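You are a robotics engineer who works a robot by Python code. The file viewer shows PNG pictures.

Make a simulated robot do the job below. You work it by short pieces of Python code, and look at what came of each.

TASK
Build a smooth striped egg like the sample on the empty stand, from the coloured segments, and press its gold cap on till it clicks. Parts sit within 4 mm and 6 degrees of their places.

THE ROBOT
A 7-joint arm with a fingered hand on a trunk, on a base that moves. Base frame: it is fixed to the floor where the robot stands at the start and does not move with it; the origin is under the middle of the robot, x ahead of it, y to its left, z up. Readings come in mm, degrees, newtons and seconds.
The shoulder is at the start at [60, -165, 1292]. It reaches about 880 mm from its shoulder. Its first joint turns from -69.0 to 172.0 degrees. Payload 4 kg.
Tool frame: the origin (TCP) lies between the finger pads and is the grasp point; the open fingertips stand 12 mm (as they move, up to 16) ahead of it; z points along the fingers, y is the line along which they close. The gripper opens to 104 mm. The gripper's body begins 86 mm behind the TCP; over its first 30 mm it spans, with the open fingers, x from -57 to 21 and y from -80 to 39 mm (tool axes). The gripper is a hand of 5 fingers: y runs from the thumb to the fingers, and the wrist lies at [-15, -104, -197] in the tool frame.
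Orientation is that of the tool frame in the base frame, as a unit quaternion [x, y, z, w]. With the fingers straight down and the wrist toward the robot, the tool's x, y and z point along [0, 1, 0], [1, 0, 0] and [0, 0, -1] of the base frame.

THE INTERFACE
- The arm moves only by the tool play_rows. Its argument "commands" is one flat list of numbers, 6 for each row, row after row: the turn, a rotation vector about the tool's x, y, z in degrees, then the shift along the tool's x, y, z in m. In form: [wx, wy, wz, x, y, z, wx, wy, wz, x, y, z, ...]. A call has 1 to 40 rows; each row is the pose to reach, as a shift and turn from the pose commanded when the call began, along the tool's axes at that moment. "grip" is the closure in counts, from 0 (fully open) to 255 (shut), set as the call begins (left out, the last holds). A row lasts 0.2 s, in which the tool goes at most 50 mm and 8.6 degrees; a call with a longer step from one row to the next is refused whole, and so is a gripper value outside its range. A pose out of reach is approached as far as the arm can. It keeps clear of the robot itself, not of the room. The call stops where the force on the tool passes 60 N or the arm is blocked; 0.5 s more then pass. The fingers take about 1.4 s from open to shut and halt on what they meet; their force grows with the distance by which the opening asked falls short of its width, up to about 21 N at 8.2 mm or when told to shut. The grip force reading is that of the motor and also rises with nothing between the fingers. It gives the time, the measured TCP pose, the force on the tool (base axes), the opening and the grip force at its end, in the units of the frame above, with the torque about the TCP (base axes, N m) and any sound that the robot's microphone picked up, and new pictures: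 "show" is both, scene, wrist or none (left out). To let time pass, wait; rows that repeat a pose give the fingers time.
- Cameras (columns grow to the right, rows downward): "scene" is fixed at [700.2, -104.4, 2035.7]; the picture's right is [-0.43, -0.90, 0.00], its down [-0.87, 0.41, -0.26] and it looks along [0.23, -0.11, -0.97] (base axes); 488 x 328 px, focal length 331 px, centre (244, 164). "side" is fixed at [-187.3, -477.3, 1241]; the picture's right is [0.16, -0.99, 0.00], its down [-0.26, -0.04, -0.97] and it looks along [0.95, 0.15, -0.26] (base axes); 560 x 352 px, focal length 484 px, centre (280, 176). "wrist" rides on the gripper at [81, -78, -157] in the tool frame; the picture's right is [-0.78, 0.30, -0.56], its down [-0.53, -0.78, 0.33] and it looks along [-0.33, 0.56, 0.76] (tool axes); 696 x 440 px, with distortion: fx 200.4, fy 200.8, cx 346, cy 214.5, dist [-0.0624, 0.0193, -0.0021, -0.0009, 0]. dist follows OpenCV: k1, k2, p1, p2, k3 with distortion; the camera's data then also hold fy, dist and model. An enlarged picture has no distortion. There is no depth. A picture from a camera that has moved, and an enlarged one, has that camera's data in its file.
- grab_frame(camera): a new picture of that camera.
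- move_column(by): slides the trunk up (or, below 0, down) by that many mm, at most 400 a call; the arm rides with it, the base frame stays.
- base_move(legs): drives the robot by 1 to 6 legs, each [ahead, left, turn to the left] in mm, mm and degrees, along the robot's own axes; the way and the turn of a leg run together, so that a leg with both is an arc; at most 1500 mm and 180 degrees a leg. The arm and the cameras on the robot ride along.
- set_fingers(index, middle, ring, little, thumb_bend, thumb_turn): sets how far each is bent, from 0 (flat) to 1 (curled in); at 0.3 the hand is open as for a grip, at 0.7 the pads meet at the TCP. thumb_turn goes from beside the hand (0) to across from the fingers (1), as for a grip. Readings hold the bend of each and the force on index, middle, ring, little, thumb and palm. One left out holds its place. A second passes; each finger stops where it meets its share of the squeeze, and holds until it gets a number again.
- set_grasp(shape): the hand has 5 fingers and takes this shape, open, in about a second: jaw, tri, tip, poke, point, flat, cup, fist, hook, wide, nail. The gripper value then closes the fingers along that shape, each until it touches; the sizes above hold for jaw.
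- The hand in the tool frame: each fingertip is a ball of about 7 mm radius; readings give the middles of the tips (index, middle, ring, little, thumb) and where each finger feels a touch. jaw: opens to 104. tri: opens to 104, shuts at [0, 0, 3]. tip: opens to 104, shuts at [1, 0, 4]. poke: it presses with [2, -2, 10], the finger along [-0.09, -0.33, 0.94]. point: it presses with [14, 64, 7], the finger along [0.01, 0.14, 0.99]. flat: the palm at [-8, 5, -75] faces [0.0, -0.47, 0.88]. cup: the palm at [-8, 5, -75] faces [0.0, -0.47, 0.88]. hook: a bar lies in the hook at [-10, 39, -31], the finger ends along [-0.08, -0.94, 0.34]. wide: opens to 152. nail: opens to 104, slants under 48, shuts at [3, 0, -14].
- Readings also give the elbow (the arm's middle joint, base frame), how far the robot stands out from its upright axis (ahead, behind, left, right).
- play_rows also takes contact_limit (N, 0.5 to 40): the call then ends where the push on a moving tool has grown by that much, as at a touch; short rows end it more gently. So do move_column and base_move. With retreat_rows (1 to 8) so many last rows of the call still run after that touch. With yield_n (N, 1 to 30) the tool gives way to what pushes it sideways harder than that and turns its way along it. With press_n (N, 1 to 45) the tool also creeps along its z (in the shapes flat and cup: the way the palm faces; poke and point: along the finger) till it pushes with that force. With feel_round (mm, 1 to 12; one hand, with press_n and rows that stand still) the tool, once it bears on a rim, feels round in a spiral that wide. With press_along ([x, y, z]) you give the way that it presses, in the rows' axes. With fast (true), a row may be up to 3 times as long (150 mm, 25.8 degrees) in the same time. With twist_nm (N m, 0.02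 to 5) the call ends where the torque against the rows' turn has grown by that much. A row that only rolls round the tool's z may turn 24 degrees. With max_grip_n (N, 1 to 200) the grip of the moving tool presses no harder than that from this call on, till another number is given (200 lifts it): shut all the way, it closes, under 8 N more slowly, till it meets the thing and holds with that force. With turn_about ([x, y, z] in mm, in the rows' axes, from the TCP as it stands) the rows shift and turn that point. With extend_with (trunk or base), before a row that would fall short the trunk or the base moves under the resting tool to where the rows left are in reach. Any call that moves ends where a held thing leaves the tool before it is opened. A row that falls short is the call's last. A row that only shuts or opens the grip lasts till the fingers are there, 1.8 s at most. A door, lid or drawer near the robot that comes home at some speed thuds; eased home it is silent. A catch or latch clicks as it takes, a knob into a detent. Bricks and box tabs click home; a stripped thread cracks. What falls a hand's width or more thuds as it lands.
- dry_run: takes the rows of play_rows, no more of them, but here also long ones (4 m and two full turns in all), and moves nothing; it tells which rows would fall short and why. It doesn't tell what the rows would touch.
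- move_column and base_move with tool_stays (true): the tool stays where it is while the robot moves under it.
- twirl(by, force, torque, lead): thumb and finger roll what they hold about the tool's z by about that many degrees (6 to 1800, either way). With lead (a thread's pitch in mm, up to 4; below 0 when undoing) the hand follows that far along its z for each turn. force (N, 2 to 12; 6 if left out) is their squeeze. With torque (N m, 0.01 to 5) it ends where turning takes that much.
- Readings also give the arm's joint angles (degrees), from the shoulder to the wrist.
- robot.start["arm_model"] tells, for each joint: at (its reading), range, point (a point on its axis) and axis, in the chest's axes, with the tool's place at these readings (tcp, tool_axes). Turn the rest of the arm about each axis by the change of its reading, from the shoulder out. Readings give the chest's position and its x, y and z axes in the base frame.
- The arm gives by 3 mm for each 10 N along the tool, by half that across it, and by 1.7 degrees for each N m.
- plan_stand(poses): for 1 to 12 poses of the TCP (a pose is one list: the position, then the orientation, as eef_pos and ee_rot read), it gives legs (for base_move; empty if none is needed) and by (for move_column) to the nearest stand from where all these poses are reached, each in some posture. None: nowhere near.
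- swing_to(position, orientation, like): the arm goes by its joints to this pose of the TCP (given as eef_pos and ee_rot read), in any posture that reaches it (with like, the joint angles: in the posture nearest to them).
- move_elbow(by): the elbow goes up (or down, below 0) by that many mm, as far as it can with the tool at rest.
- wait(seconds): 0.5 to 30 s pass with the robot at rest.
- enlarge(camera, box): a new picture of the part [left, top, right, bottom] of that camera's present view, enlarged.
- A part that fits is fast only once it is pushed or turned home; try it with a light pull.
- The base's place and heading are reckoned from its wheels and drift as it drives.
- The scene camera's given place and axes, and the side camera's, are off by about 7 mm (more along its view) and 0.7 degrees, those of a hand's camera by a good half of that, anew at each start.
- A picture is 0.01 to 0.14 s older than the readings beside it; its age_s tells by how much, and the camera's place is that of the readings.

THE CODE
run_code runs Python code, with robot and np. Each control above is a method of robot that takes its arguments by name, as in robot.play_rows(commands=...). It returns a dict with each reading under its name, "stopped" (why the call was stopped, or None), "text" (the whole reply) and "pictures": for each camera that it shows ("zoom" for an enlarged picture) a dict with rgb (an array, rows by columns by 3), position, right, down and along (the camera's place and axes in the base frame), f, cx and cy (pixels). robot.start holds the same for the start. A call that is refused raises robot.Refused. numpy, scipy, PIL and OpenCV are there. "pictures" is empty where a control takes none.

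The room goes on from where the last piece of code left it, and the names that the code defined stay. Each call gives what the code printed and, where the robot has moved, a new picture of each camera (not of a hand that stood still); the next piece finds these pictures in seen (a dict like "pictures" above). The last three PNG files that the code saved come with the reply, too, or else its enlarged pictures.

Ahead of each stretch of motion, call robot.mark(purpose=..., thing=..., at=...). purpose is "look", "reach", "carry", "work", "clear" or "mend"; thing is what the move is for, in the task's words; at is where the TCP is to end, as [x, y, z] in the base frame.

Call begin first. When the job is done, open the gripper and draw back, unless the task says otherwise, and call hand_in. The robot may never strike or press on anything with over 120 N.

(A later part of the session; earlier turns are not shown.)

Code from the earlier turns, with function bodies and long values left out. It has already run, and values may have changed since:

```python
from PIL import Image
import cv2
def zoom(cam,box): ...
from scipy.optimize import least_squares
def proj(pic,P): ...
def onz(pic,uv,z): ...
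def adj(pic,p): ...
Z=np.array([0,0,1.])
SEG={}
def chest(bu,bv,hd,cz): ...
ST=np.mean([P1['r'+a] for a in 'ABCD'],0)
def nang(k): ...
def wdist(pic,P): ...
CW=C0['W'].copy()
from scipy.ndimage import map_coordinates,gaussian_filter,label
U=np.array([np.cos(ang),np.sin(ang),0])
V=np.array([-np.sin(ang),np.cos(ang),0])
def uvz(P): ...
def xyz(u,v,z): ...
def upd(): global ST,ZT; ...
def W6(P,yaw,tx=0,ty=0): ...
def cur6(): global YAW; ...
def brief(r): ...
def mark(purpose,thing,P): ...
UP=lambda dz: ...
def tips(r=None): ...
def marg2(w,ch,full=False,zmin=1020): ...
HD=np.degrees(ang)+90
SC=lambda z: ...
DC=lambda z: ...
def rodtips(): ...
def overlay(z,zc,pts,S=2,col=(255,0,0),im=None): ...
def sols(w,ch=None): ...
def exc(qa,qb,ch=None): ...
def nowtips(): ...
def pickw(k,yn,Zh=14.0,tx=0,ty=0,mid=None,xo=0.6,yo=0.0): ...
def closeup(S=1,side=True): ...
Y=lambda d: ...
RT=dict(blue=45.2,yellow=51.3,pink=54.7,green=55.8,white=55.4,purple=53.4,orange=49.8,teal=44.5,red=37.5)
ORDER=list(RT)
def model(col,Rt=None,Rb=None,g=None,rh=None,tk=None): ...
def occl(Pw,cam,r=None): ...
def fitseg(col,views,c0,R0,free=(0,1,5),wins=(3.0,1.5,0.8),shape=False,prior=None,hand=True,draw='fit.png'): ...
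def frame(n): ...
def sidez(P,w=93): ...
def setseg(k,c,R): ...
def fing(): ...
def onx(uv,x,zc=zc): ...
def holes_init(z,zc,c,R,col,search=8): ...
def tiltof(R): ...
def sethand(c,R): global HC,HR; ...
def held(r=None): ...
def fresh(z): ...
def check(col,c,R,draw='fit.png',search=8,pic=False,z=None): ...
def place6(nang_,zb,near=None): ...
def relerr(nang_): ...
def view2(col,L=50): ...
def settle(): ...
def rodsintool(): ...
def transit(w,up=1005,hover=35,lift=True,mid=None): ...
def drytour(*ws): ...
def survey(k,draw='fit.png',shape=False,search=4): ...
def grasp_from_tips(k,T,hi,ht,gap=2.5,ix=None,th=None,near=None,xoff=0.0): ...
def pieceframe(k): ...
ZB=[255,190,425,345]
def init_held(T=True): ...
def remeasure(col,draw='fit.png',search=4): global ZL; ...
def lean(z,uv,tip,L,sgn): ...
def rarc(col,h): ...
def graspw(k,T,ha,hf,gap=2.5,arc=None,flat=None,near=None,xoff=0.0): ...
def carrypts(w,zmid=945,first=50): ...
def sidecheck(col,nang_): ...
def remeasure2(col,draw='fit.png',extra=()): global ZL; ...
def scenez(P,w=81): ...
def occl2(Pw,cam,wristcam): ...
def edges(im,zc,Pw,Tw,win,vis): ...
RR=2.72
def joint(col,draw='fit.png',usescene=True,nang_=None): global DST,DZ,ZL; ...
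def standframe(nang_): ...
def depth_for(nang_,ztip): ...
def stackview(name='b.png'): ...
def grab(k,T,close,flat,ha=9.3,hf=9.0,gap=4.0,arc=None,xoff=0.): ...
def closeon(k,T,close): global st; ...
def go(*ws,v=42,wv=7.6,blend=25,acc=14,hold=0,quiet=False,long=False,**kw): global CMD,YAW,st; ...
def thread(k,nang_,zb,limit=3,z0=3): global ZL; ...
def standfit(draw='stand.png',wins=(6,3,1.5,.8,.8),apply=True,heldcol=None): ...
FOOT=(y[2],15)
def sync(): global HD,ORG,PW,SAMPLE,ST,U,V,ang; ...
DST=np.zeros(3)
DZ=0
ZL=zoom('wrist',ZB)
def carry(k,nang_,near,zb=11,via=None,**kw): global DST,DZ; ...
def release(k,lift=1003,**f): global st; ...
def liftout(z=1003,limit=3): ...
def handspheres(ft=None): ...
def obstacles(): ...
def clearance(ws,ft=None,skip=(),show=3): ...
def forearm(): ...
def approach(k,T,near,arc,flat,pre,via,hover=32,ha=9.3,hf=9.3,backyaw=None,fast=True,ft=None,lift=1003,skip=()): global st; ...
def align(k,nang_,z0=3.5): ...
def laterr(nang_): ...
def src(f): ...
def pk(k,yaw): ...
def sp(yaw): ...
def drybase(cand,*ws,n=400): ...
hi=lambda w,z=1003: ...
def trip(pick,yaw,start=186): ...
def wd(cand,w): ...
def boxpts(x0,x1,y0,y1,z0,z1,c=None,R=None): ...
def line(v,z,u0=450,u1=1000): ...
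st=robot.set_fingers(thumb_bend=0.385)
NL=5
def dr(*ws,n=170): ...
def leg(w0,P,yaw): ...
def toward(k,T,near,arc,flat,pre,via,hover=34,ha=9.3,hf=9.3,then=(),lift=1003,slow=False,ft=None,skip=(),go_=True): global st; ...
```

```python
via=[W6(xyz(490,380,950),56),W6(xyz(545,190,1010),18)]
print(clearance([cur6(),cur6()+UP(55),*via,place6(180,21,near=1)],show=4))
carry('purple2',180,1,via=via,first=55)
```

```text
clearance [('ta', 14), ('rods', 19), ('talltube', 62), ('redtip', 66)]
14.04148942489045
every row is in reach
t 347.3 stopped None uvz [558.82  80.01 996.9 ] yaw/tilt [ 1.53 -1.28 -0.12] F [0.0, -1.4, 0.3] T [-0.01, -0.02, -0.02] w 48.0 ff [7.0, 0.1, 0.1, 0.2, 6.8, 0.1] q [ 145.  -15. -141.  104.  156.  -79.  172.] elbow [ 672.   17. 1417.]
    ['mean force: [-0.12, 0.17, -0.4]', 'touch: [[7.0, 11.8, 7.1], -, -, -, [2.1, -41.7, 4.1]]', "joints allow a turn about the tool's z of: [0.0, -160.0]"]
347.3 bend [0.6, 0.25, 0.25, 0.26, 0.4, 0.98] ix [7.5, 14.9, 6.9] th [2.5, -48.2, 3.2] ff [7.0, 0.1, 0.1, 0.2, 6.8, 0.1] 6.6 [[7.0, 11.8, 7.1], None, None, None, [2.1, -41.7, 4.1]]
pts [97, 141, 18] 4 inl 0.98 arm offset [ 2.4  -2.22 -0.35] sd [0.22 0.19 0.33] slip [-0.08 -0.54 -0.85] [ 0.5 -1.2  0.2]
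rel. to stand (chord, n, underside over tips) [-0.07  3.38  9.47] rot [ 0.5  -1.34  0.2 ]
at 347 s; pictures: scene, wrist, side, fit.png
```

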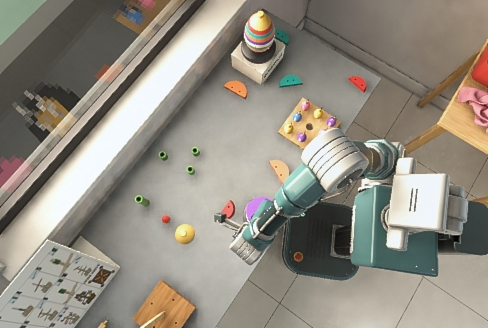

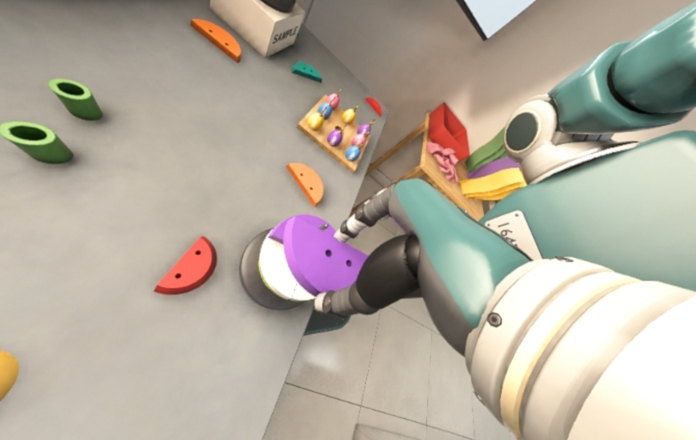

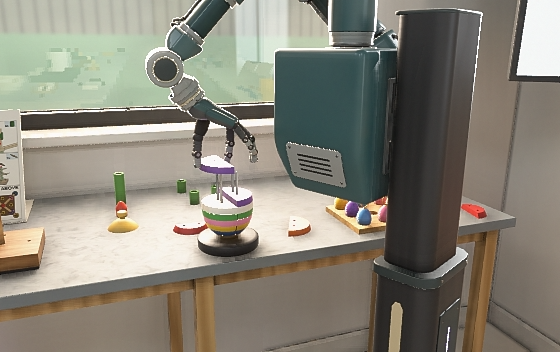

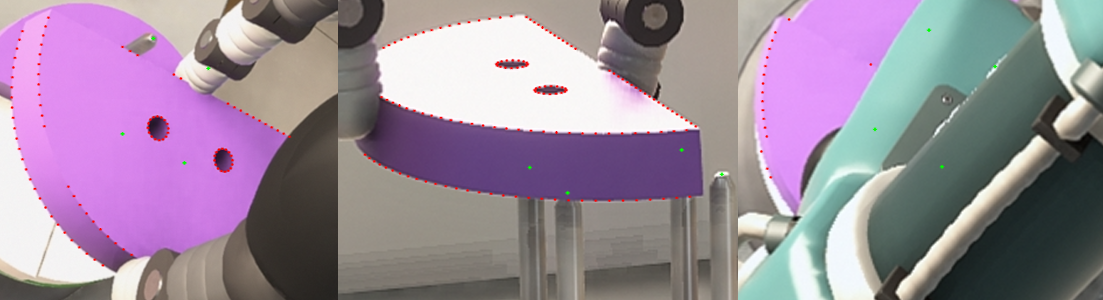

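```python
t=dr(place6(180,3.5),place6(180,-20),place6(180,-46),place6(180,20)); print(t); assert 'every row' in t
align('purple2',180); print(laterr(180)); c,R=held(); print(((tips()-c)@R).round(1).tolist()); brief(st)
```

```text
every row is in reach
pts [98, 142, 17] 3 inl 0.96 arm offset [-1.17 -1.76  0.22] sd [0.37 0.23 0.34] slip [-0.02 -0.04 -0.05] [-0.14 -0.04  0.07]
rel. to stand (chord, n, underside over tips) [ 2.27 -0.54  2.82] rot [-0.16 -0.19  0.28]
2.3345941934809638
[[1.7, -1.2, -6.3], [-21.0, -51.0, -0.1], [-38.5, -48.4, 4.5], [-54.3, -41.6, 24.3], [2.3, 62.1, -4.4]]
t 348.3 stopped None uvz [560.83  79.31 989.34] yaw/tilt [ 1.71 -1.89 -1.17] F [0.7, 0.2, -0.5] T [0.03, 0.02, -0.02] w 48.0 ff [7.0, 0.1, 0.0, 0.1, 6.8, 0.0] q [ 144.  -15. -141.  104.  156.  -80.  172.] elbow [ 674.   22. 1415.]
    ['mean force: [0.15, 0.07, -0.43]', 'touch: [[6.5, 10.2, 7.2], -, -, -, [2.1, -41.5, 4.3]]', "joints allow a turn about the tool's z of: [0.0, -160.0]"]
at 348 s; pictures: scene, wrist, side, 906_zoom.png, 907_zoom.png, 908_zoom.png
```

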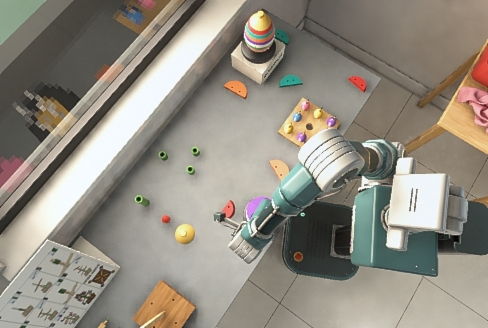

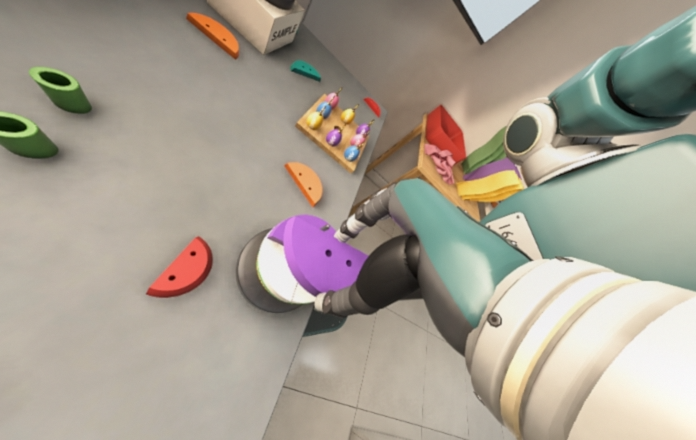

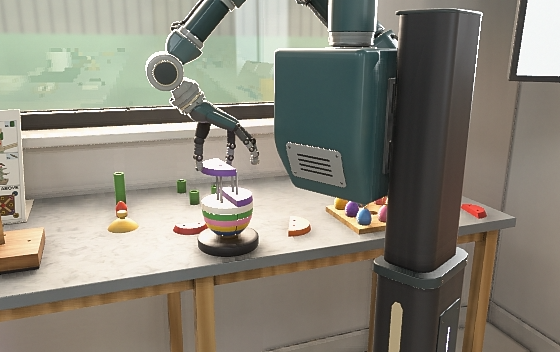

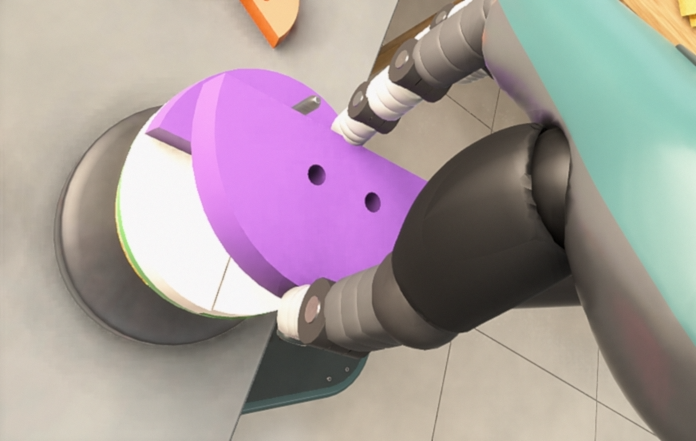

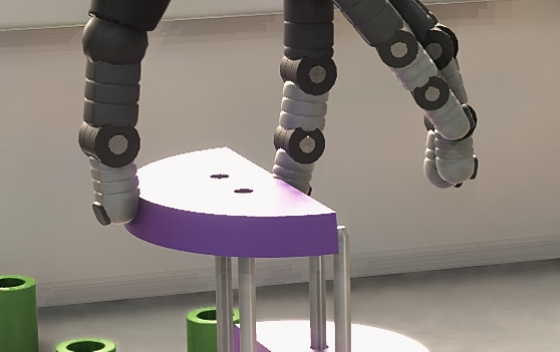

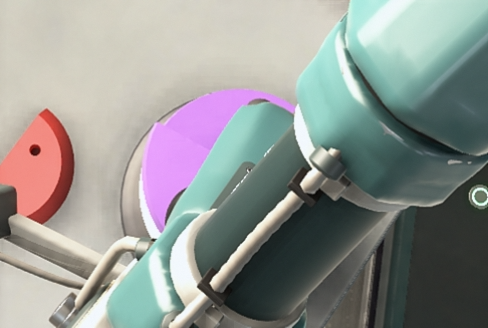

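```python
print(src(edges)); print(FOOT)
def wristfit(col,draw='b.png',apply=False,rim=True):
    global DST
    z=zoom('wrist',ZB); zc=adj(z,CW); im=gaussian_filter(z['rgb'].astype(np.float32),(0.7,0.7,0)); c,R=held(); Pw=c+model(col)[0]@R.T
    hull=cv2.convexHull(proj(zc,Pw).astype(np.float32)); a=np.linspace(0,2*np.pi,180,endpoint=False); ring=np.stack([np.cos(a),np.sin(a),0*a],1); tang=np.cross(Z,ring)
    below=ORDER[NL-1]; P=[ST-Z*(134.5-14*NL)+ring*RT[below]]; T=[tang]; K=[np.zeros(180)]
    for tp in rodtips():
        d=np.cross(tp-zc['position'],Z); d/=np.linalg.norm(d); h=np.arange(6,134.5-14*(NL+1),1.5)[:,None]
        P+=[tp-Z*h+RR*d,tp-Z*h-RR*d]; T+=[np.tile(Z,(2*len(h),1))]; K+=[np.ones(2*len(h))]
    P=np.concatenate(P);T=np.concatenate(T);K=np.concatenate(K); x=DST[:2].copy()
    for win in(3,1.5,.8,.8):
        Q=P+np.r_[x,DZ]; uv=proj(zc,Q); vis=~occl(Q,zc['position'])&np.array([cv2.pointPolygonTest(hull,tuple(map(float,q)),True)<-5 for q in uv])
        if not rim: vis&=K==1
        v,q,nn=edges(im,zc,Q,T,win,vis)
        s=least_squares(lambda x:np.r_[((proj(zc,P+np.r_[x,DZ])-q)*nn).sum(1)[v],(x-DST[:2])/3],x,loss='cauchy',f_scale=max(.6,win)); x=s.x
    print('wrist says offset',x,'was',DST[:2],'n',[int((v&(K==i)).sum()) for i in(0,1)],'inl %.2f'%(np.abs(s.fun)<1).mean(),'sd',np.sqrt(np.diag(np.linalg.inv(s.jac.T@s.jac))))
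    if draw:
        o=overlay(z,zc,(P+np.r_[x,DZ])[v],S=2); o=overlay(z,zc,rodtips()+np.r_[x,DZ],S=2,col=(0,255,0),im=o); Image.fromarray(o[100:760,80:900]).save(draw)
    if apply: DST=np.r_[x,0]
    return x
x=wristfit('purple')
```

```text
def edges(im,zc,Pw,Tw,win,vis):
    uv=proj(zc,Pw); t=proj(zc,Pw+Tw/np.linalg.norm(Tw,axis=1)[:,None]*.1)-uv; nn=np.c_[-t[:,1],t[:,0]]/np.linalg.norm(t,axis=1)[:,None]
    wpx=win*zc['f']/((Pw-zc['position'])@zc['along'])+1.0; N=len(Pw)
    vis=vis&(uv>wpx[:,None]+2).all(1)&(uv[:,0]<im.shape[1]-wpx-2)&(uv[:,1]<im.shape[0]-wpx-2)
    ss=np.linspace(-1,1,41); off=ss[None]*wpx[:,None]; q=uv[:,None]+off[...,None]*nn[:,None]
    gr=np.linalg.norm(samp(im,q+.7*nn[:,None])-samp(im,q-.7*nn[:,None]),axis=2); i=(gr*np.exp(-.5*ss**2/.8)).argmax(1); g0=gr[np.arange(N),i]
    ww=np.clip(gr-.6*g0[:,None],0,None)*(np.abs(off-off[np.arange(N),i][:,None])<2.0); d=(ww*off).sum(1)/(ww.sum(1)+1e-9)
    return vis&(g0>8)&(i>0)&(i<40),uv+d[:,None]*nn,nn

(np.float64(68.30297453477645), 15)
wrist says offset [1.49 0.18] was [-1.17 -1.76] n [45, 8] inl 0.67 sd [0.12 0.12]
at 348 s; pictures: b.png
```

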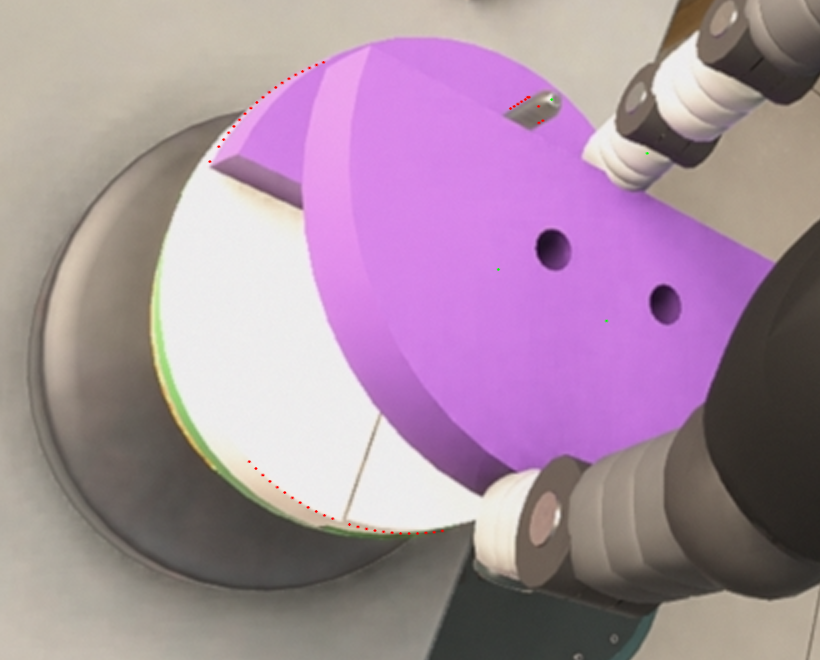

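```python
sv=(HC.copy(),HR.copy(),DST.copy(),DZ)
joint('purple',nang_=180,draw='a.png')
DST=np.r_[3.0,0.4,0]; joint('purple',nang_=180,draw='b.png')
zc=adj(ZL,CW); tp=rodtips()+np.r_[DST[:2],DZ]; base=robot.grab_frame(camera='wrist')['pictures']['wrist']
i=np.argmin(proj(zc,tp)[:,1]); uv=wdist(adj(base,CW),tp[i:i+1])[0]; z=zoom('wrist',[uv[0]-25,uv[1]-16,uv[0]+25,uv[1]+16]); zz=adj(z,CW)
Image.fromarray(overlay(z,zz,tp[i:i+1],S=1,col=(0,255,0))).save('c.png'); print(proj(zz,tp[i:i+1]),zz['f']/np.linalg.norm(tp[i]-zz['position']))
```

```text
pts [98, 142, 17] 3 inl 0.96 arm offset [-1.16 -1.76  0.21] sd [0.37 0.22 0.34] slip [-0.   -0.   -0.01] [ 0.   -0.    0.01]
rel. to stand (chord, n, underside over tips) [ 2.27 -0.54  2.82] rot [-0.16 -0.19  0.29]
pts [98, 142, 18] 3 inl 0.96 arm offset [-1.08 -1.73  0.2 ] sd [0.35 0.22 0.34] slip [0.   0.   0.01] [ 0.    0.   -0.01]
rel. to stand (chord, n, underside over tips) [ 2.19 -0.51  2.84] rot [-0.16 -0.19  0.28]
[[358.48 226.09]] 12.624948565198926
at 348 s; pictures: a.png, b.png, c.png
```

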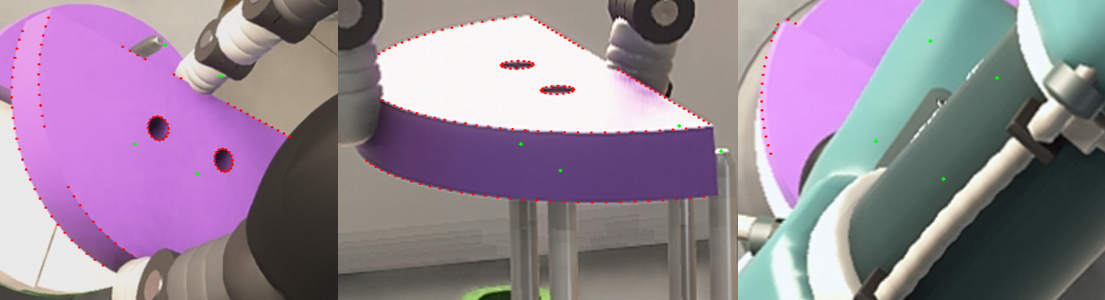

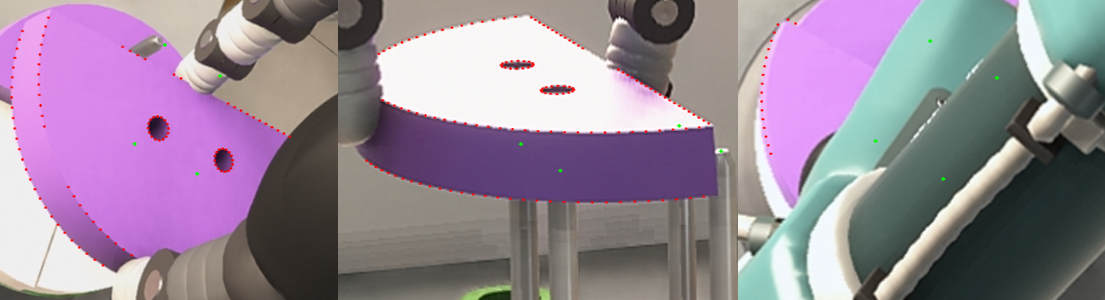

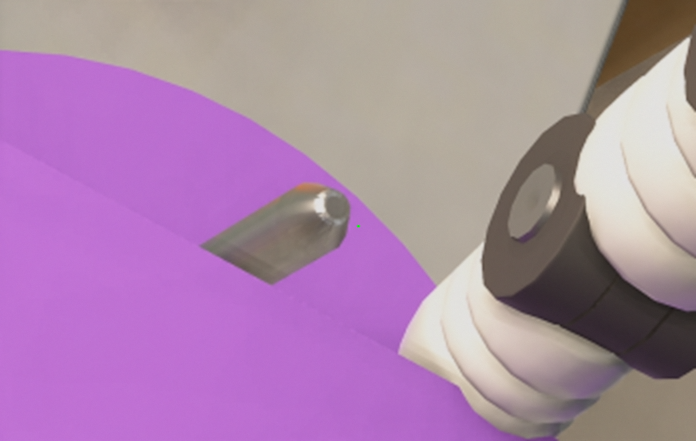

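```python
s_=src(joint).replace("def joint(col,draw='fit.png',usescene=True,nang_=None):","def joint(col,draw='fit.png',usescene=True,nang_=None,extra=()):")
s_=s_.replace("            return np.concatenate(r+[x/","            for (ze,ie,ue) in extra: r+=[(proj(ze,rodtips()[ie]+x[6:9])-ue)/ze['f']*np.linalg.norm(rodtips()[ie]-ze['position'])*1.2]*12\n            return np.concatenate(r+[x/")
JOINT_SRC=s_; exec(s_)
EX=[(zz,i,np.array([336.,207.]))]
joint('purple',nang_=180,draw='a.png',usescene=False,extra=EX); print(proj(zz,rodtips()[i]+np.r_[DST[:2],DZ]))
```

```text
pts [98, 142] 4 inl 0.99 arm offset [ 1.11 -0.98 -0.24] sd [0.2  0.21 0.32] slip [0.01 0.04 0.08] [ 0.07  0.05 -0.09]
rel. to stand (chord, n, underside over tips) [-0.01  0.22  3.38] rot [-0.08 -0.14  0.19]
[334.89 207.64]
at 348 s; pictures: a.png
```

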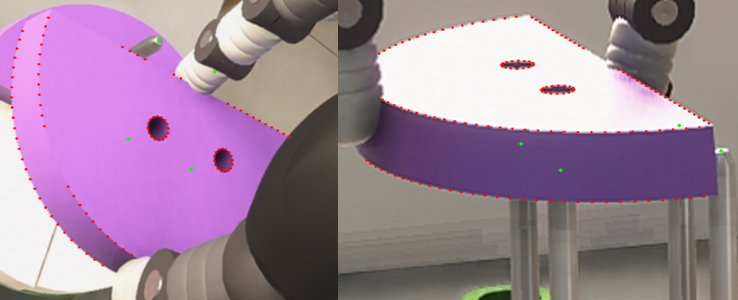

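```python
thread('purple2',180,-34,limit=2.2,z0=2)
```

```text
t 350.3 stopped None uvz [562.47  79.76 953.2 ] yaw/tilt [ 1.42 -1.82 -1.58] F [0.9, -0.2, -0.6] T [0.01, -0.02, 0.07] w 48.0 ff [7.0, 0.1, 0.0, 0.0, 6.9, 0.0] q [ 140.  -18. -144.  104.  156.  -74.  173.] elbow [ 653.   24. 1395.]
    ['touch: [[7.8, 11.7, 7.1], -, -, -, [2.2, -41.2, 3.7]]', "joints allow a turn about the tool's z of: [0.0, -80.0]"]
350.3 bend [0.6, 0.25, 0.25, 0.26, 0.4, 0.98] ix [7.5, 14.9, 6.9] th [2.5, -48.2, 3.2] ff [7.0, 0.1, 0.0, 0.0, 6.9, 0.0] 6.8 [[7.8, 11.7, 7.1], None, None, None, [2.2, -41.2, 3.7]]
rel. to stand (chord, n, underside over tips) [  0.19  -0.4  -31.92] rot [ 0.01  0.16 -0.07]
rod tips in tool [[15.0, -5.0, -19.0], [-9.0, -3.0, -18.0], [18.0, 31.0, -17.0], [-5.0, 33.0, -17.0]]
at 350 s; pictures: scene, wrist, side, b.png
```

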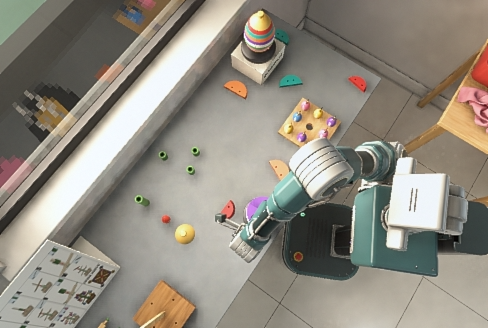

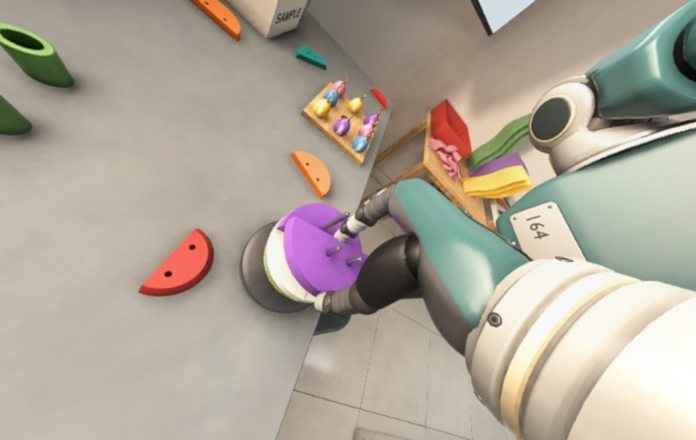

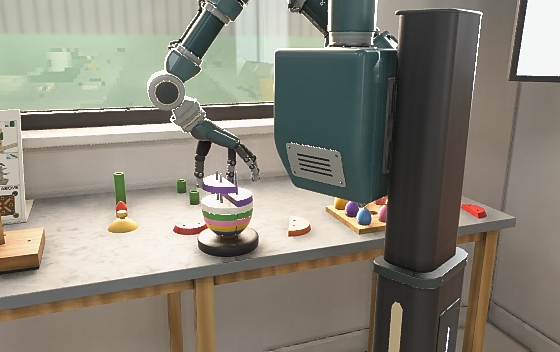

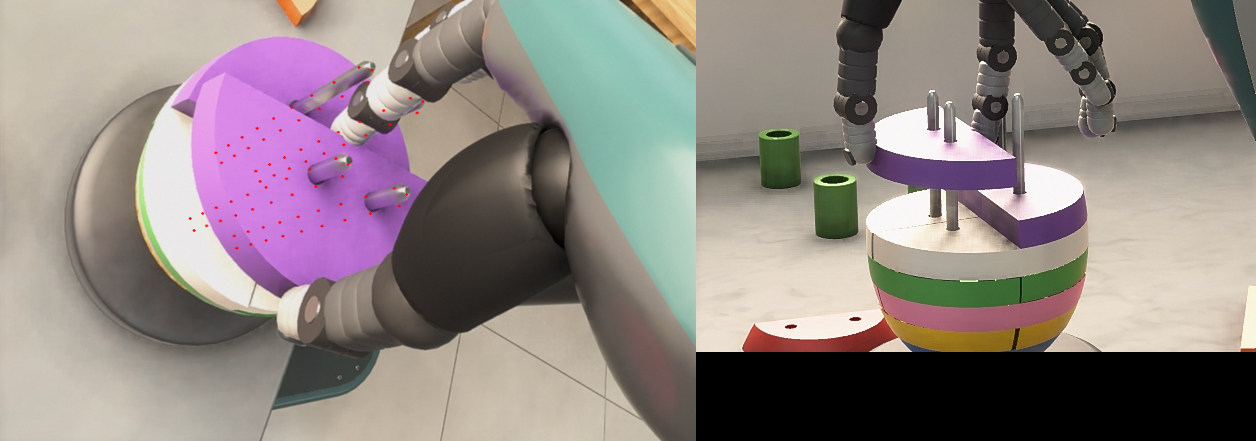

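```python
release('purple2',index=0.59,thumb_bend=0.31)
Image.fromarray(zoom('wrist',ZB)['rgb']).save('a.png')
for k in('orange1','orange2','teal1','teal2','red1','red2'): print(k,uvz(SEG[k]['c']),nang(k))
```

```text
351.6 bend [0.58, 0.25, 0.25, 0.26, 0.34, 0.98] ix [6.1, 21.5, 3.9] th [-1.0, -58.0, 2.7] ff [0.0, 0.0, 0.0, 0.0, 0.0, 0.1] 0.0 None
[] [-0.2, 0.0, -0.9]
orange1 [739.72 133.32 814.63] -24.48032238948087
orange2 [920.35 459.07 814.63] 3.5080405649464583
teal1 [1081.33  288.26  814.63] 44.168275624193896
teal2 [1230.38  454.81  814.63] 0.8786950445966222
red1 [513.41 214.55 814.63] -91.02763030720104
red2 [1236.58   72.33  814.63] -10.520860117048661
at 352 s; pictures: scene, wrist, side, b.png, a.png
```

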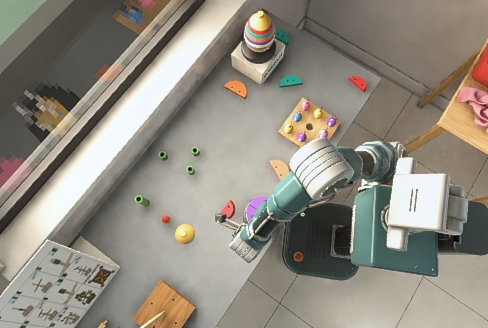

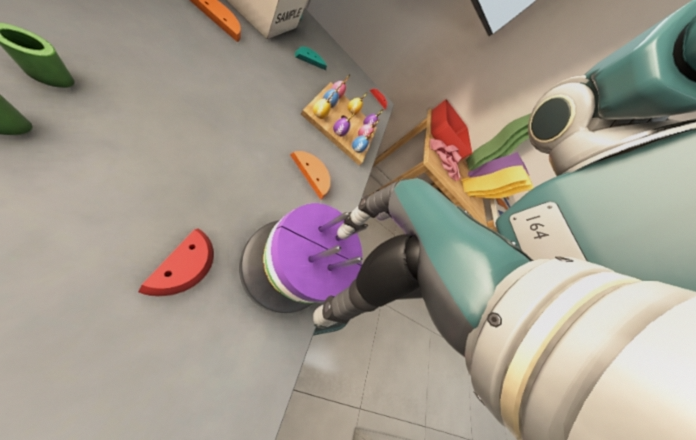

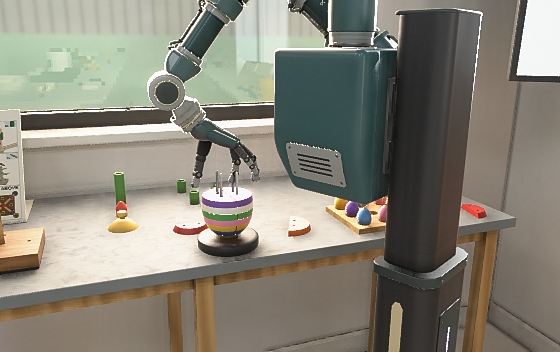

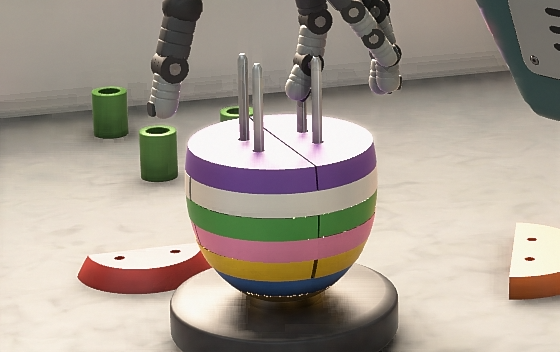

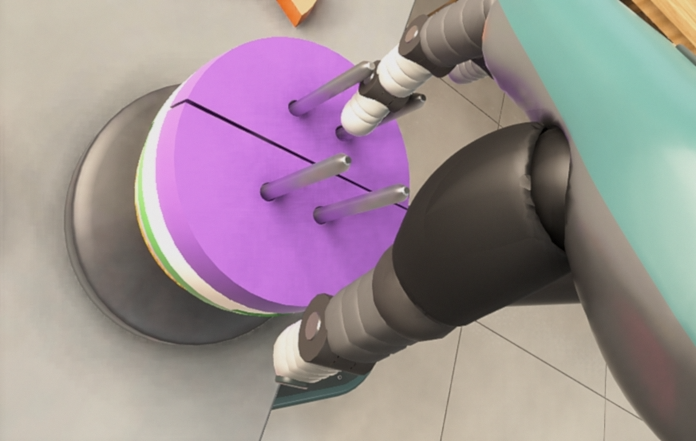

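```python
NL=6; settle()
ITEMS={'o1F':pk('orange1',155),'o2T':pk('orange2',3),'t1T':pk('teal1',44),'t1F':pk('teal1',224),'t2':pk('teal2',181),'r2':pk('red2',169),'r2T':pk('red2',-11),'r1F':pk('red1',89),'r1T':pk('red1',269),'cap':W6(xyz(364,277,830),150),'s96':sp(96),'s186':sp(186),'s276':sp(276),'s6':sp(6)}
print(' '*22,' '.join('%4s'%k for k in ITEMS))
for cand in [(734,-240,27,1161),(734,-240,27,1260)]+[(bu,bv,h,cz) for bu in(850,920,990,1060) for bv,h,cz in [(-250,10,1160),(-250,30,1160),(-250,30,1280),(-250,50,1200)]]:
    ch=chest(cand[0],cand[1],HD+cand[2],cand[3]); print('%22s'%str(cand),' '.join('%4d'%marg2(w,ch) for w in ITEMS.values()),wd(cand,ITEMS['t2']))
```

```text
o1F  o2T  t1T  t1F   t2   r2  r2T  r1F  r1T  cap  s96 s186 s276   s6
 (734, -240, 27, 1161)    3   28   -1   -1   -1   -1   -1   -1   33   40    5    8   34   13 (784, array([ 850., -114., 1162.]))
 (734, -240, 27, 1260)   16   36   34   -1   -1   -1   -1   -1   36   36   10   13   41   16 (809, array([ 850., -114., 1260.]))
 (850, -250, 10, 1160)   17   19   33   -1   -1   -1   -1   -1   -1   -1   -1   34   -1   -1 (741, array([ 998., -164., 1160.]))
 (850, -250, 30, 1160)    7   25   25   -1   -1   -1   -1   -1   19   20   26   24   31    7 (723, array([ 959., -118., 1160.]))
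 (850, -250, 30, 1280)   23   26   39   -1   -1   -1   -1   -1   -1   -1   25   30   37    7 (757, array([ 959., -118., 1280.]))
 (850, -250, 50, 1200)    5   28   -1   -1   -1   -1   -1   -1   35   50   15   13   37   15 (738, array([ 908.,  -89., 1200.]))
 (920, -250, 10, 1160)   25   -1   30   -1   -1   -1    8   -1   -1   -1   -1   23   -1   -1 (711, array([1068., -164., 1160.]))
 (920, -250, 30, 1160)   14   24   24   -1   -1   -1   -1   -1   -1   -1   21   36   27   -1 (688, array([1029., -118., 1160.]))
 (920, -250, 30, 1280)   28   13   37   -1   -1   -1   10   -1   -1   -1   21   42   25   -1 (723, array([1029., -118., 1280.]))
 (920, -250, 50, 1200)    9   27   -1   -1   -1   -1   -1   -1   15   25   25   24   35    9 (699, array([ 978.,  -89., 1200.]))
 (990, -250, 10, 1160)   34   -1   28   -1   -1   -1   -1   -1   -1   -1   -1   -1   -1   -1 (686, array([1138., -164., 1160.]))
 (990, -250, 30, 1160)   23   22   25   -1    4   -1   -1   -1   -1   -1   -1   36   -1   -1 (658, array([1099., -118., 1160.]))
 (990, -250, 30, 1280)   36   -1   33   -1   -1   -1    8   -1   -1   -1   -1   35   -1   -1 (695, array([1099., -118., 1280.]))
 (990, -250, 50, 1200)   16   25   15   -1   -1   -1   -1   -1   -1   -1   27   37   32    1 (664, array([1048.,  -89., 1200.]))
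(1060, -250, 10, 1160)   29   -1   26   -1   -1   -1    8   -1   -1   -1   -1   -1   -1   -1 (668, array([1208., -164., 1160.]))
(1060, -250, 30, 1160)   33   -1   24   -1   25   -1    0   -1   -1   -1   -1   24   -1   -1 (635, array([1169., -118., 1160.]))
(1060, -250, 30, 1280)   47   -1   29   -1   -1   -1   15   -1   -1   -1   -1   22   -1   -1 (673, array([1169., -118., 1280.]))
(1060, -250, 50, 1200)   26   25   24   -1   25   -1   -1   -1   -1   -1   26   51   23   -1 (635, array([1118.,  -89., 1200.]))
at 352 s; pictures: none, as the robot has not moved
```

```python
pa=robot.grab_frame(camera='scene')['pictures']['scene']; sc=SC(pa)
za=zoom('scene',[250,0,488,200]); zc=SC(za)
def grid(z,us,vs): return np.array([xyz(u,v,z) for u in us for v in vs])
im=overlay(za,zc,grid(0,np.arange(1200,1900,100),np.arange(-700,700,20)),S=2)
im=overlay(za,zc,grid(ZT,[1300,1400],np.arange(0,600,20)),S=2,col=(0,0,255),im=im)
Image.fromarray(im).save('a.png')
for nm,uv,z in [('wall foot a',(305,28),0),('wall foot b',(420,80),0),('stool leg1',(419,107),0),('stool leg2',(382,165),0),('table corner',(381,79),ZT)]: print(nm,uvz(onz(sc,np.array(uv,float),z)).round())
```

```text
wall foot a [1942.  606.    0.]
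wall foot b [2050. -256.    0.]
stool leg1 [1868. -344.    0.]
stool leg2 [1375. -340.    0.]
table corner [1325.    3.  801.]
at 352 s; pictures: a.png
```

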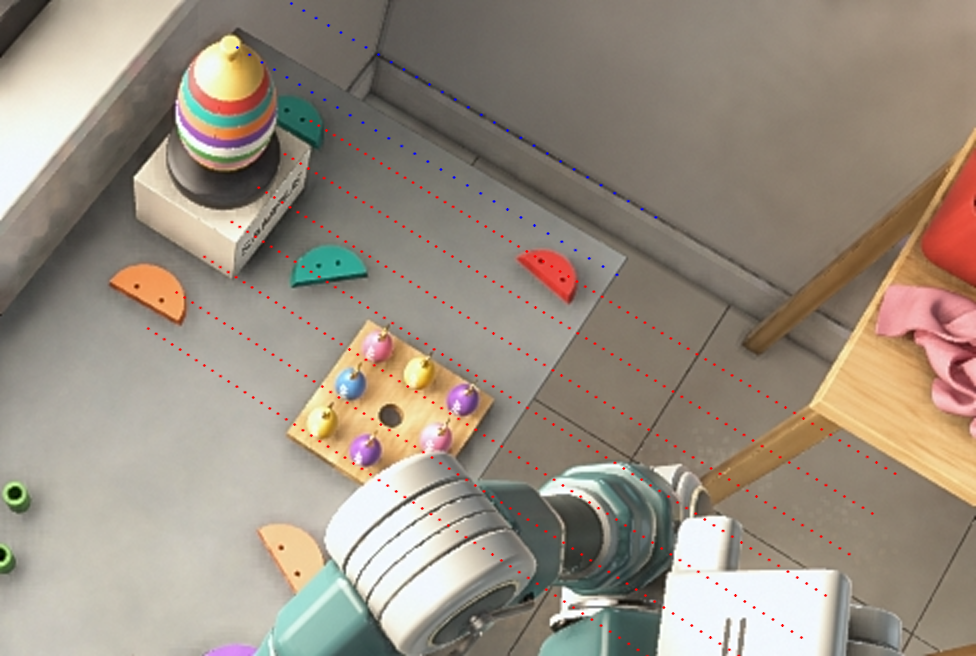

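```python
a=hi(cur6())
Wv=lambda u,v,z,y:W6(xyz(u,v,z),y)
o2=ITEMS['o2T']; o1=ITEMS['o1F']
tripo2=[Wv(720,300,1000,2),hi(o2,910),o2,hi(o2,910),Wv(720,300,1000,55),hi(sp(96)),sp(96),hi(sp(96))]
tripo1=[Wv(660,130,1003,125),hi(o1,910),o1,hi(o1,910),Wv(680,130,1003,130),hi(sp(96)),sp(96),hi(sp(96))]
tripo1b=[Wv(660,130,1003,125),hi(o1,910),o1,hi(o1,910),Wv(680,130,1003,200),hi(sp(276)),sp(276),hi(sp(276))]
print('here o2',dr(a,*tripo2)); print('here o2,o1',dr(a,*tripo2,*tripo1))
t1=ITEMS['t1T']; t1f=ITEMS['t1F']; t2=ITEMS['t2']; r2=ITEMS['r2']
tript1=[Wv(820,300,1003,70),hi(t1,930),t1,hi(t1,930),Wv(820,300,1003,90),Wv(650,200,1003,150),hi(sp(186)),sp(186),hi(sp(186))]
print('here o2,o1,t1',dr(a,*tripo2,*tripo1,*tript1))
```

```text
here o2 every row is in reach
here o2,o1 would fall short: row 10, 11, 12, 13, 14, 15 (row 10: joint 4 at its end (1 is at the shoulder); short by 68.0 mm and 19.0 degrees; another posture of the arm reaches the
here o2,o1,t1 would fall short: row 10, 11, 12, 13, 14, 15 (row 10: joint 4 at its end (1 is at the shoulder); short by 68.0 mm and 19.0 degrees; another posture of the arm reaches the
at 352 s; pictures: scene, wrist, side
```

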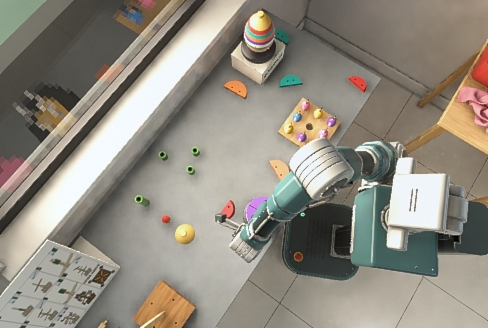

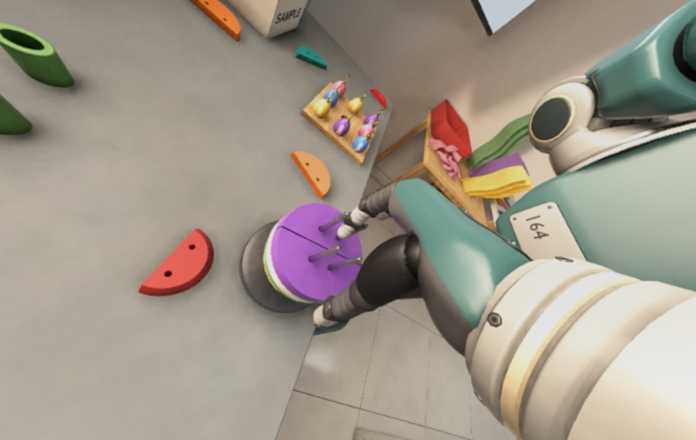

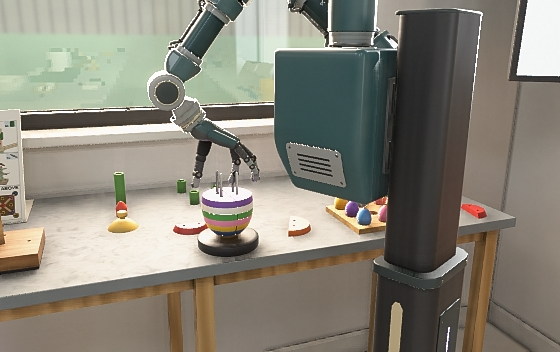

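```python
ftO=np.array([[6.4,45,3.7],[-11,49,4],[-28,50,0],[-43,50,-16],[2,-31,2.7]],float)
w=toward('orange2',True,3,(6.4,45,3.7),(3.5,-17,2.7),dict(index=0.41,middle=0.38,ring=0.38,little=0.38,thumb_bend=0.545),[Wv(700,270,1003,2),Wv(890,430,960,3)],ha=13.5,hf=8.6,then=[Wv(720,300,1000,55),hi(sp(96)),sp(96)],slow=True,ft=ftO)
print(st['fingertips'])
```

```text
[935.84 455.74 813.53] [ 0.82 -5.46  0.  ]
clearance [('rods', 19), ('box', 20), ('sill', 34)]
every row is in reach
t 359.8 stopped None uvz [936.02 452.88 847.  ] yaw/tilt [ 0.98 -5.23 -0.01] F [0.2, 0.0, 0.2] T [0.0, -0.02, -0.04] w 58.9 ff [0.0, 0.0, 0.0, 0.1, 0.0, 0.1] q [  98.   53. -126.   71.   74.  -93.  136.] elbow [ 985.  199. 1172.]
    ["joints allow a turn about the tool's z of: [60.0, -120.0]"]
forearm to rods, sample [393.] [193.] elbow [ 985.  199. 1172.]
359.8 bend [0.41, 0.38, 0.38, 0.39, 0.5, 0.98] ix [5.4, 44.0, 3.3] th [4.1, -30.2, 3.0] ff [0.0, 0.0, 0.0, 0.1, 0.0, 0.1] 0.0 None
stand moved (u,v,deg) [ 0.15 -0.03 -0.12] sd [0.12 0.08 0.31] pts [113, 112] inl 0.66
shape [-0.1  -0.06] z -0.21
orange2 n 140 med 0.11 inl 1.0 moved by [ 1.7 -1.8 -0.5] 0.0 top h 13.5
[[5.4, 44.0, 3.3], [-10.6, 48.9, 3.4], [-28.1, 50.1, 1.1], [-41.8, 50.3, -15.9], [4.1, -30.2, 3.0]]
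at 360 s; pictures: scene, wrist, side, fit.png
```

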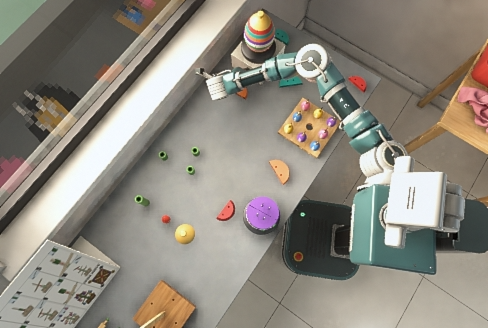

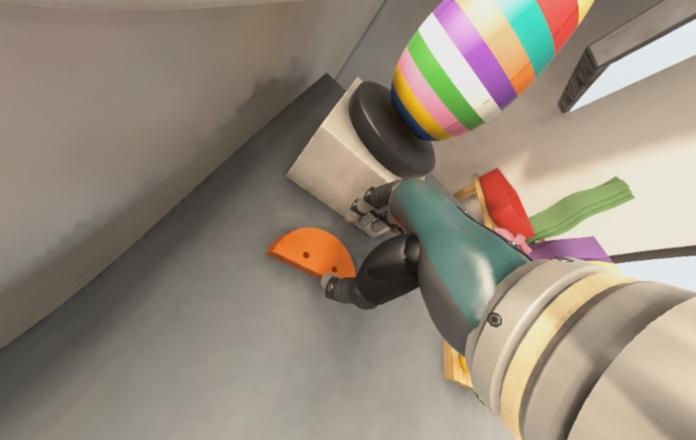

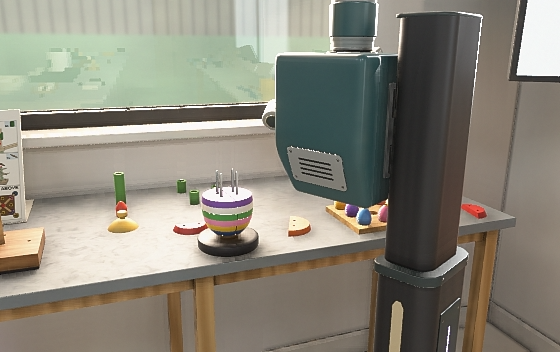

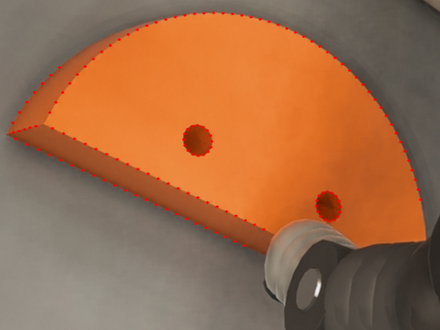

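```python
grab('orange2',True,dict(thumb_bend=0.70),flat=(3.8,-17,2.7),ha=13.6,hf=9.0,gap=3.5)
```

```text
[939.37 456.37 813.27] [ 1.92 -4.89  0.  ] room at the flat face 6.6
err [ 3.3  2.4  0.3 -0.1 -0.2 -0.1] elbow [ 980.  198. 1148.]
orange2 n 124 med 0.13 inl 0.99 moved by [1.8 2.1 0.5] 0.16 top h 14.0
tips in piece frame [[-1.1, 61.2, -0.5], [15.0, 65.6, -0.1], [32.6, 66.0, 2.3], [46.2, 64.3, 19.3], [-2.1, -12.7, -6.7]]
362.4 bend [0.4, 0.37, 0.38, 0.39, 0.75, 1.0] ix [7.1, 45.8, 4.0] th [1.0, -2.6, 1.0] ff [9.5, 4.8, 0.1, 0.1, 4.4, 0.1] 9.1 [[10.3, 47.7, 10.1], [-6.7, 50.1, 11.4], None, None, [1.0, 3.7, 2.1]]
n 110 med 0.1 inl 0.95 arc up / roll [-8.1  0.9] top h 21.7 tips in piece frame [[-4.8, 39.2, 2.3], [1.1, -8.5, -6.6]]
slip [-0.03  4.4   0.3 ] [-8.13 -0.45 -7.03]
at 362 s; pictures: scene, wrist, side, fit.png
```

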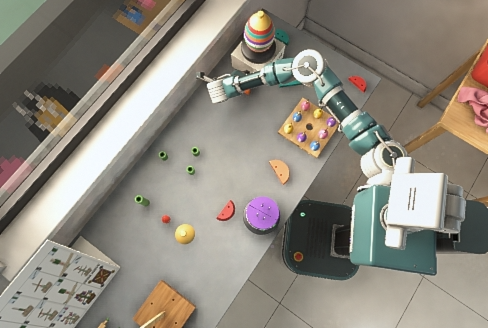

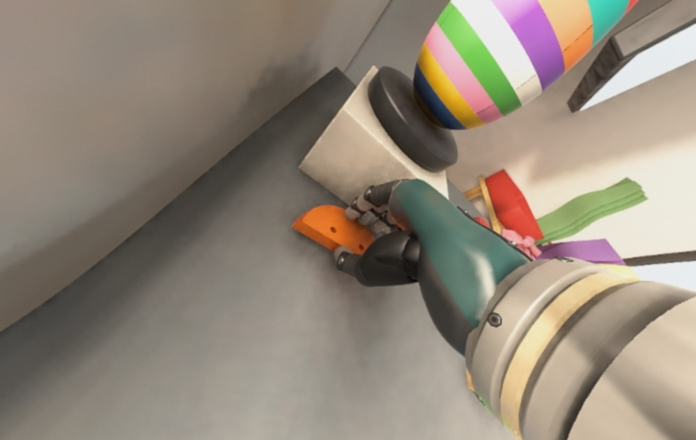

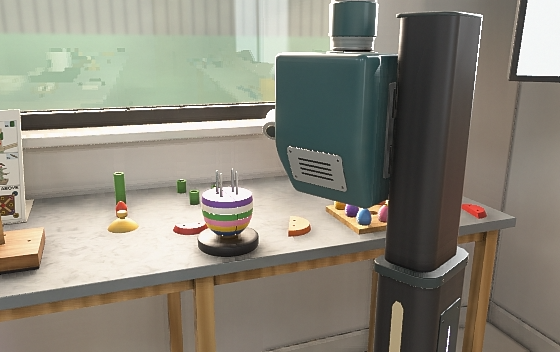

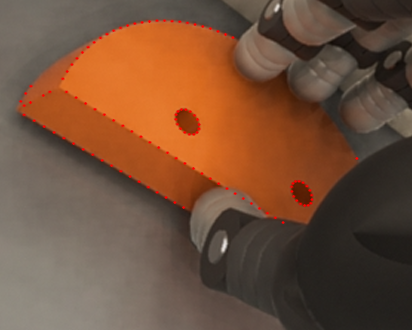

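```python
brief(st); c,R=held(); print('piece',uvz(c),np.degrees(np.arctan2(R[:,1]@V,R[:,1]@U)))
mark('mend','orange segment',cur6())
st=robot.set_fingers(thumb_bend=0.52); fing(); settle(); brief(st)
SEG['orange2']['c']=np.r_[c[:2],ZT+14]; n_=R[:,1].copy(); n_[2]=0; SEG['orange2']['n']=n_/np.linalg.norm(n_)
survey('orange2',search=6); pieceframe('orange2'); print(uvz(SEG['orange2']['c']),nang('orange2'))
```

```text
t 362.4 stopped None uvz [939.59 460.29 818.31] yaw/tilt [ 1.62 -5.86  0.12] F [0.5, -1.0, 9.5] T [-0.37, -0.34, 0.03] w 33.2 ff [9.5, 4.8, 0.1, 0.1, 4.4, 0.1] q [  92.   52. -122.   67.   71.  -92.  135.] elbow [ 981.  203. 1151.]
    ['mean force: [0.02, 0.59, 2.42]', 'touch: [[10.3, 47.7, 10.1], [-6.7, 50.1, 11.4], -, -, [1.0, 3.7, 2.1]]']
piece [946.37 462.68 822.34] 1.688097495208509
363.4 bend [0.41, 0.38, 0.38, 0.39, 0.48, 1.0] ix [6.2, 45.4, 3.7] th [-2.1, -34.8, 2.0] ff [8.0, 2.8, 0.0, 0.0, 0.1, 0.0] 4.9 [[9.9, 48.4, 10.8], [-8.0, 49.1, 11.5], None, None, None]
t 363.4 stopped None uvz [939.44 460.39 818.04] yaw/tilt [ 1.66 -5.97  0.07] F [-0.8, 0.0, 9.1] T [-0.33, -0.25, 0.01] w 65.7 ff [8.0, 2.8, 0.0, 0.0, 0.1, 0.0] q [  92.   52. -122.   67.   71.  -92.  135.] elbow [ 978.  203. 1151.]
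    ['mean force: [-0.35, -0.14, 8.36]', 'touch: [[9.9, 48.4, 10.8], [-8.0, 49.1, 11.5], -, -, -]']
orange2 n 139 med 0.1 inl 0.99 moved by [-1.4  2.4  0. ] -0.36 top h 14.0
tips in piece frame [[-4.3, 41.3, 4.4], [13.0, 44.6, 4.0], [29.9, 45.9, 7.5], [43.7, 44.4, 24.4], [4.4, -38.6, -2.2]]
[943.59 462.63 814.66] 1.3242367643961421
at 363 s; pictures: scene, wrist, side, fit.png
```

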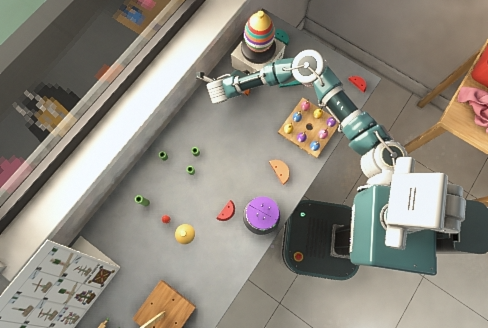

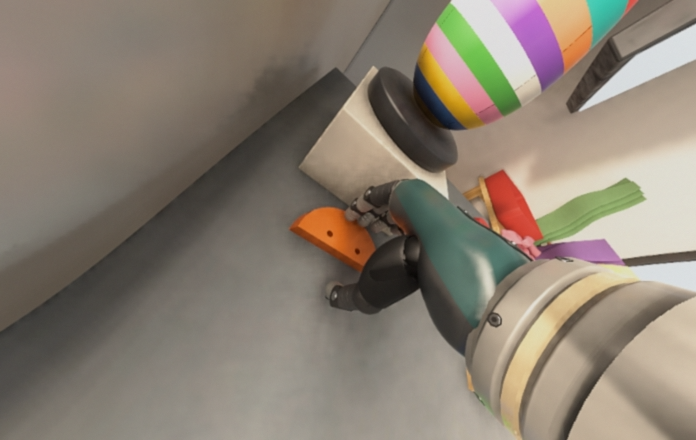

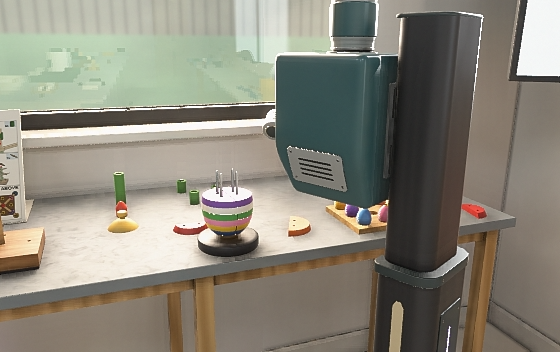

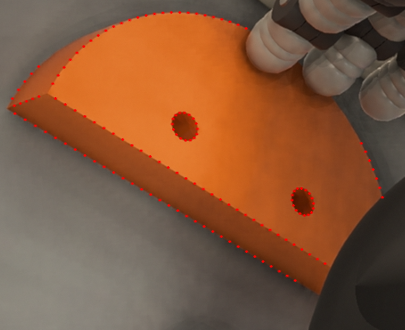

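```python
a=cur6(); a[:3]-=U*22; mark('mend','orange segment',a)
c_before=SEG['orange2']['c'].copy()
go(a,v=5,acc=5,hold=3); F=np.array(st['mean force']); print('F u,v,z',F@U,F@V,F[2]); settle(); fing()
SEG['orange2']['c']=c_before-U*20
z=zoom('wrist',ZB); Image.fromarray(z['rgb']).save('a.png')
```

```text
t 365.5 stopped None uvz [915.48 458.07 819.1 ] yaw/tilt [ 1.71 -5.84  0.02] F [-0.9, 0.6, 6.4] T [-0.27, -0.28, 0.0] w 68.9 ff [7.1, 0.0, 0.0, 0.1, 0.0, 0.1] q [  91.   49. -121.   67.   72.  -93.  136.] elbow [ 967.  207. 1150.]
    ['mean force: [0.26, -1.13, 7.64]', 'touch: [[10.1, 51.4, 9.8], -, -, -, -]', "joints allow a turn about the tool's z of: [50.0, -110.0]"]
F u,v,z 1.109843348577937 -0.3357793049270781 7.64
365.5 bend [0.39, 0.35, 0.38, 0.39, 0.48, 1.0] ix [5.6, 48.1, 3.6] th [-2.1, -34.8, 2.0] ff [7.1, 0.0, 0.0, 0.1, 0.0, 0.1] 3.3 [[10.1, 51.4, 9.8], None, None, None, None]
at 366 s; pictures: scene, wrist, side, a.png
```

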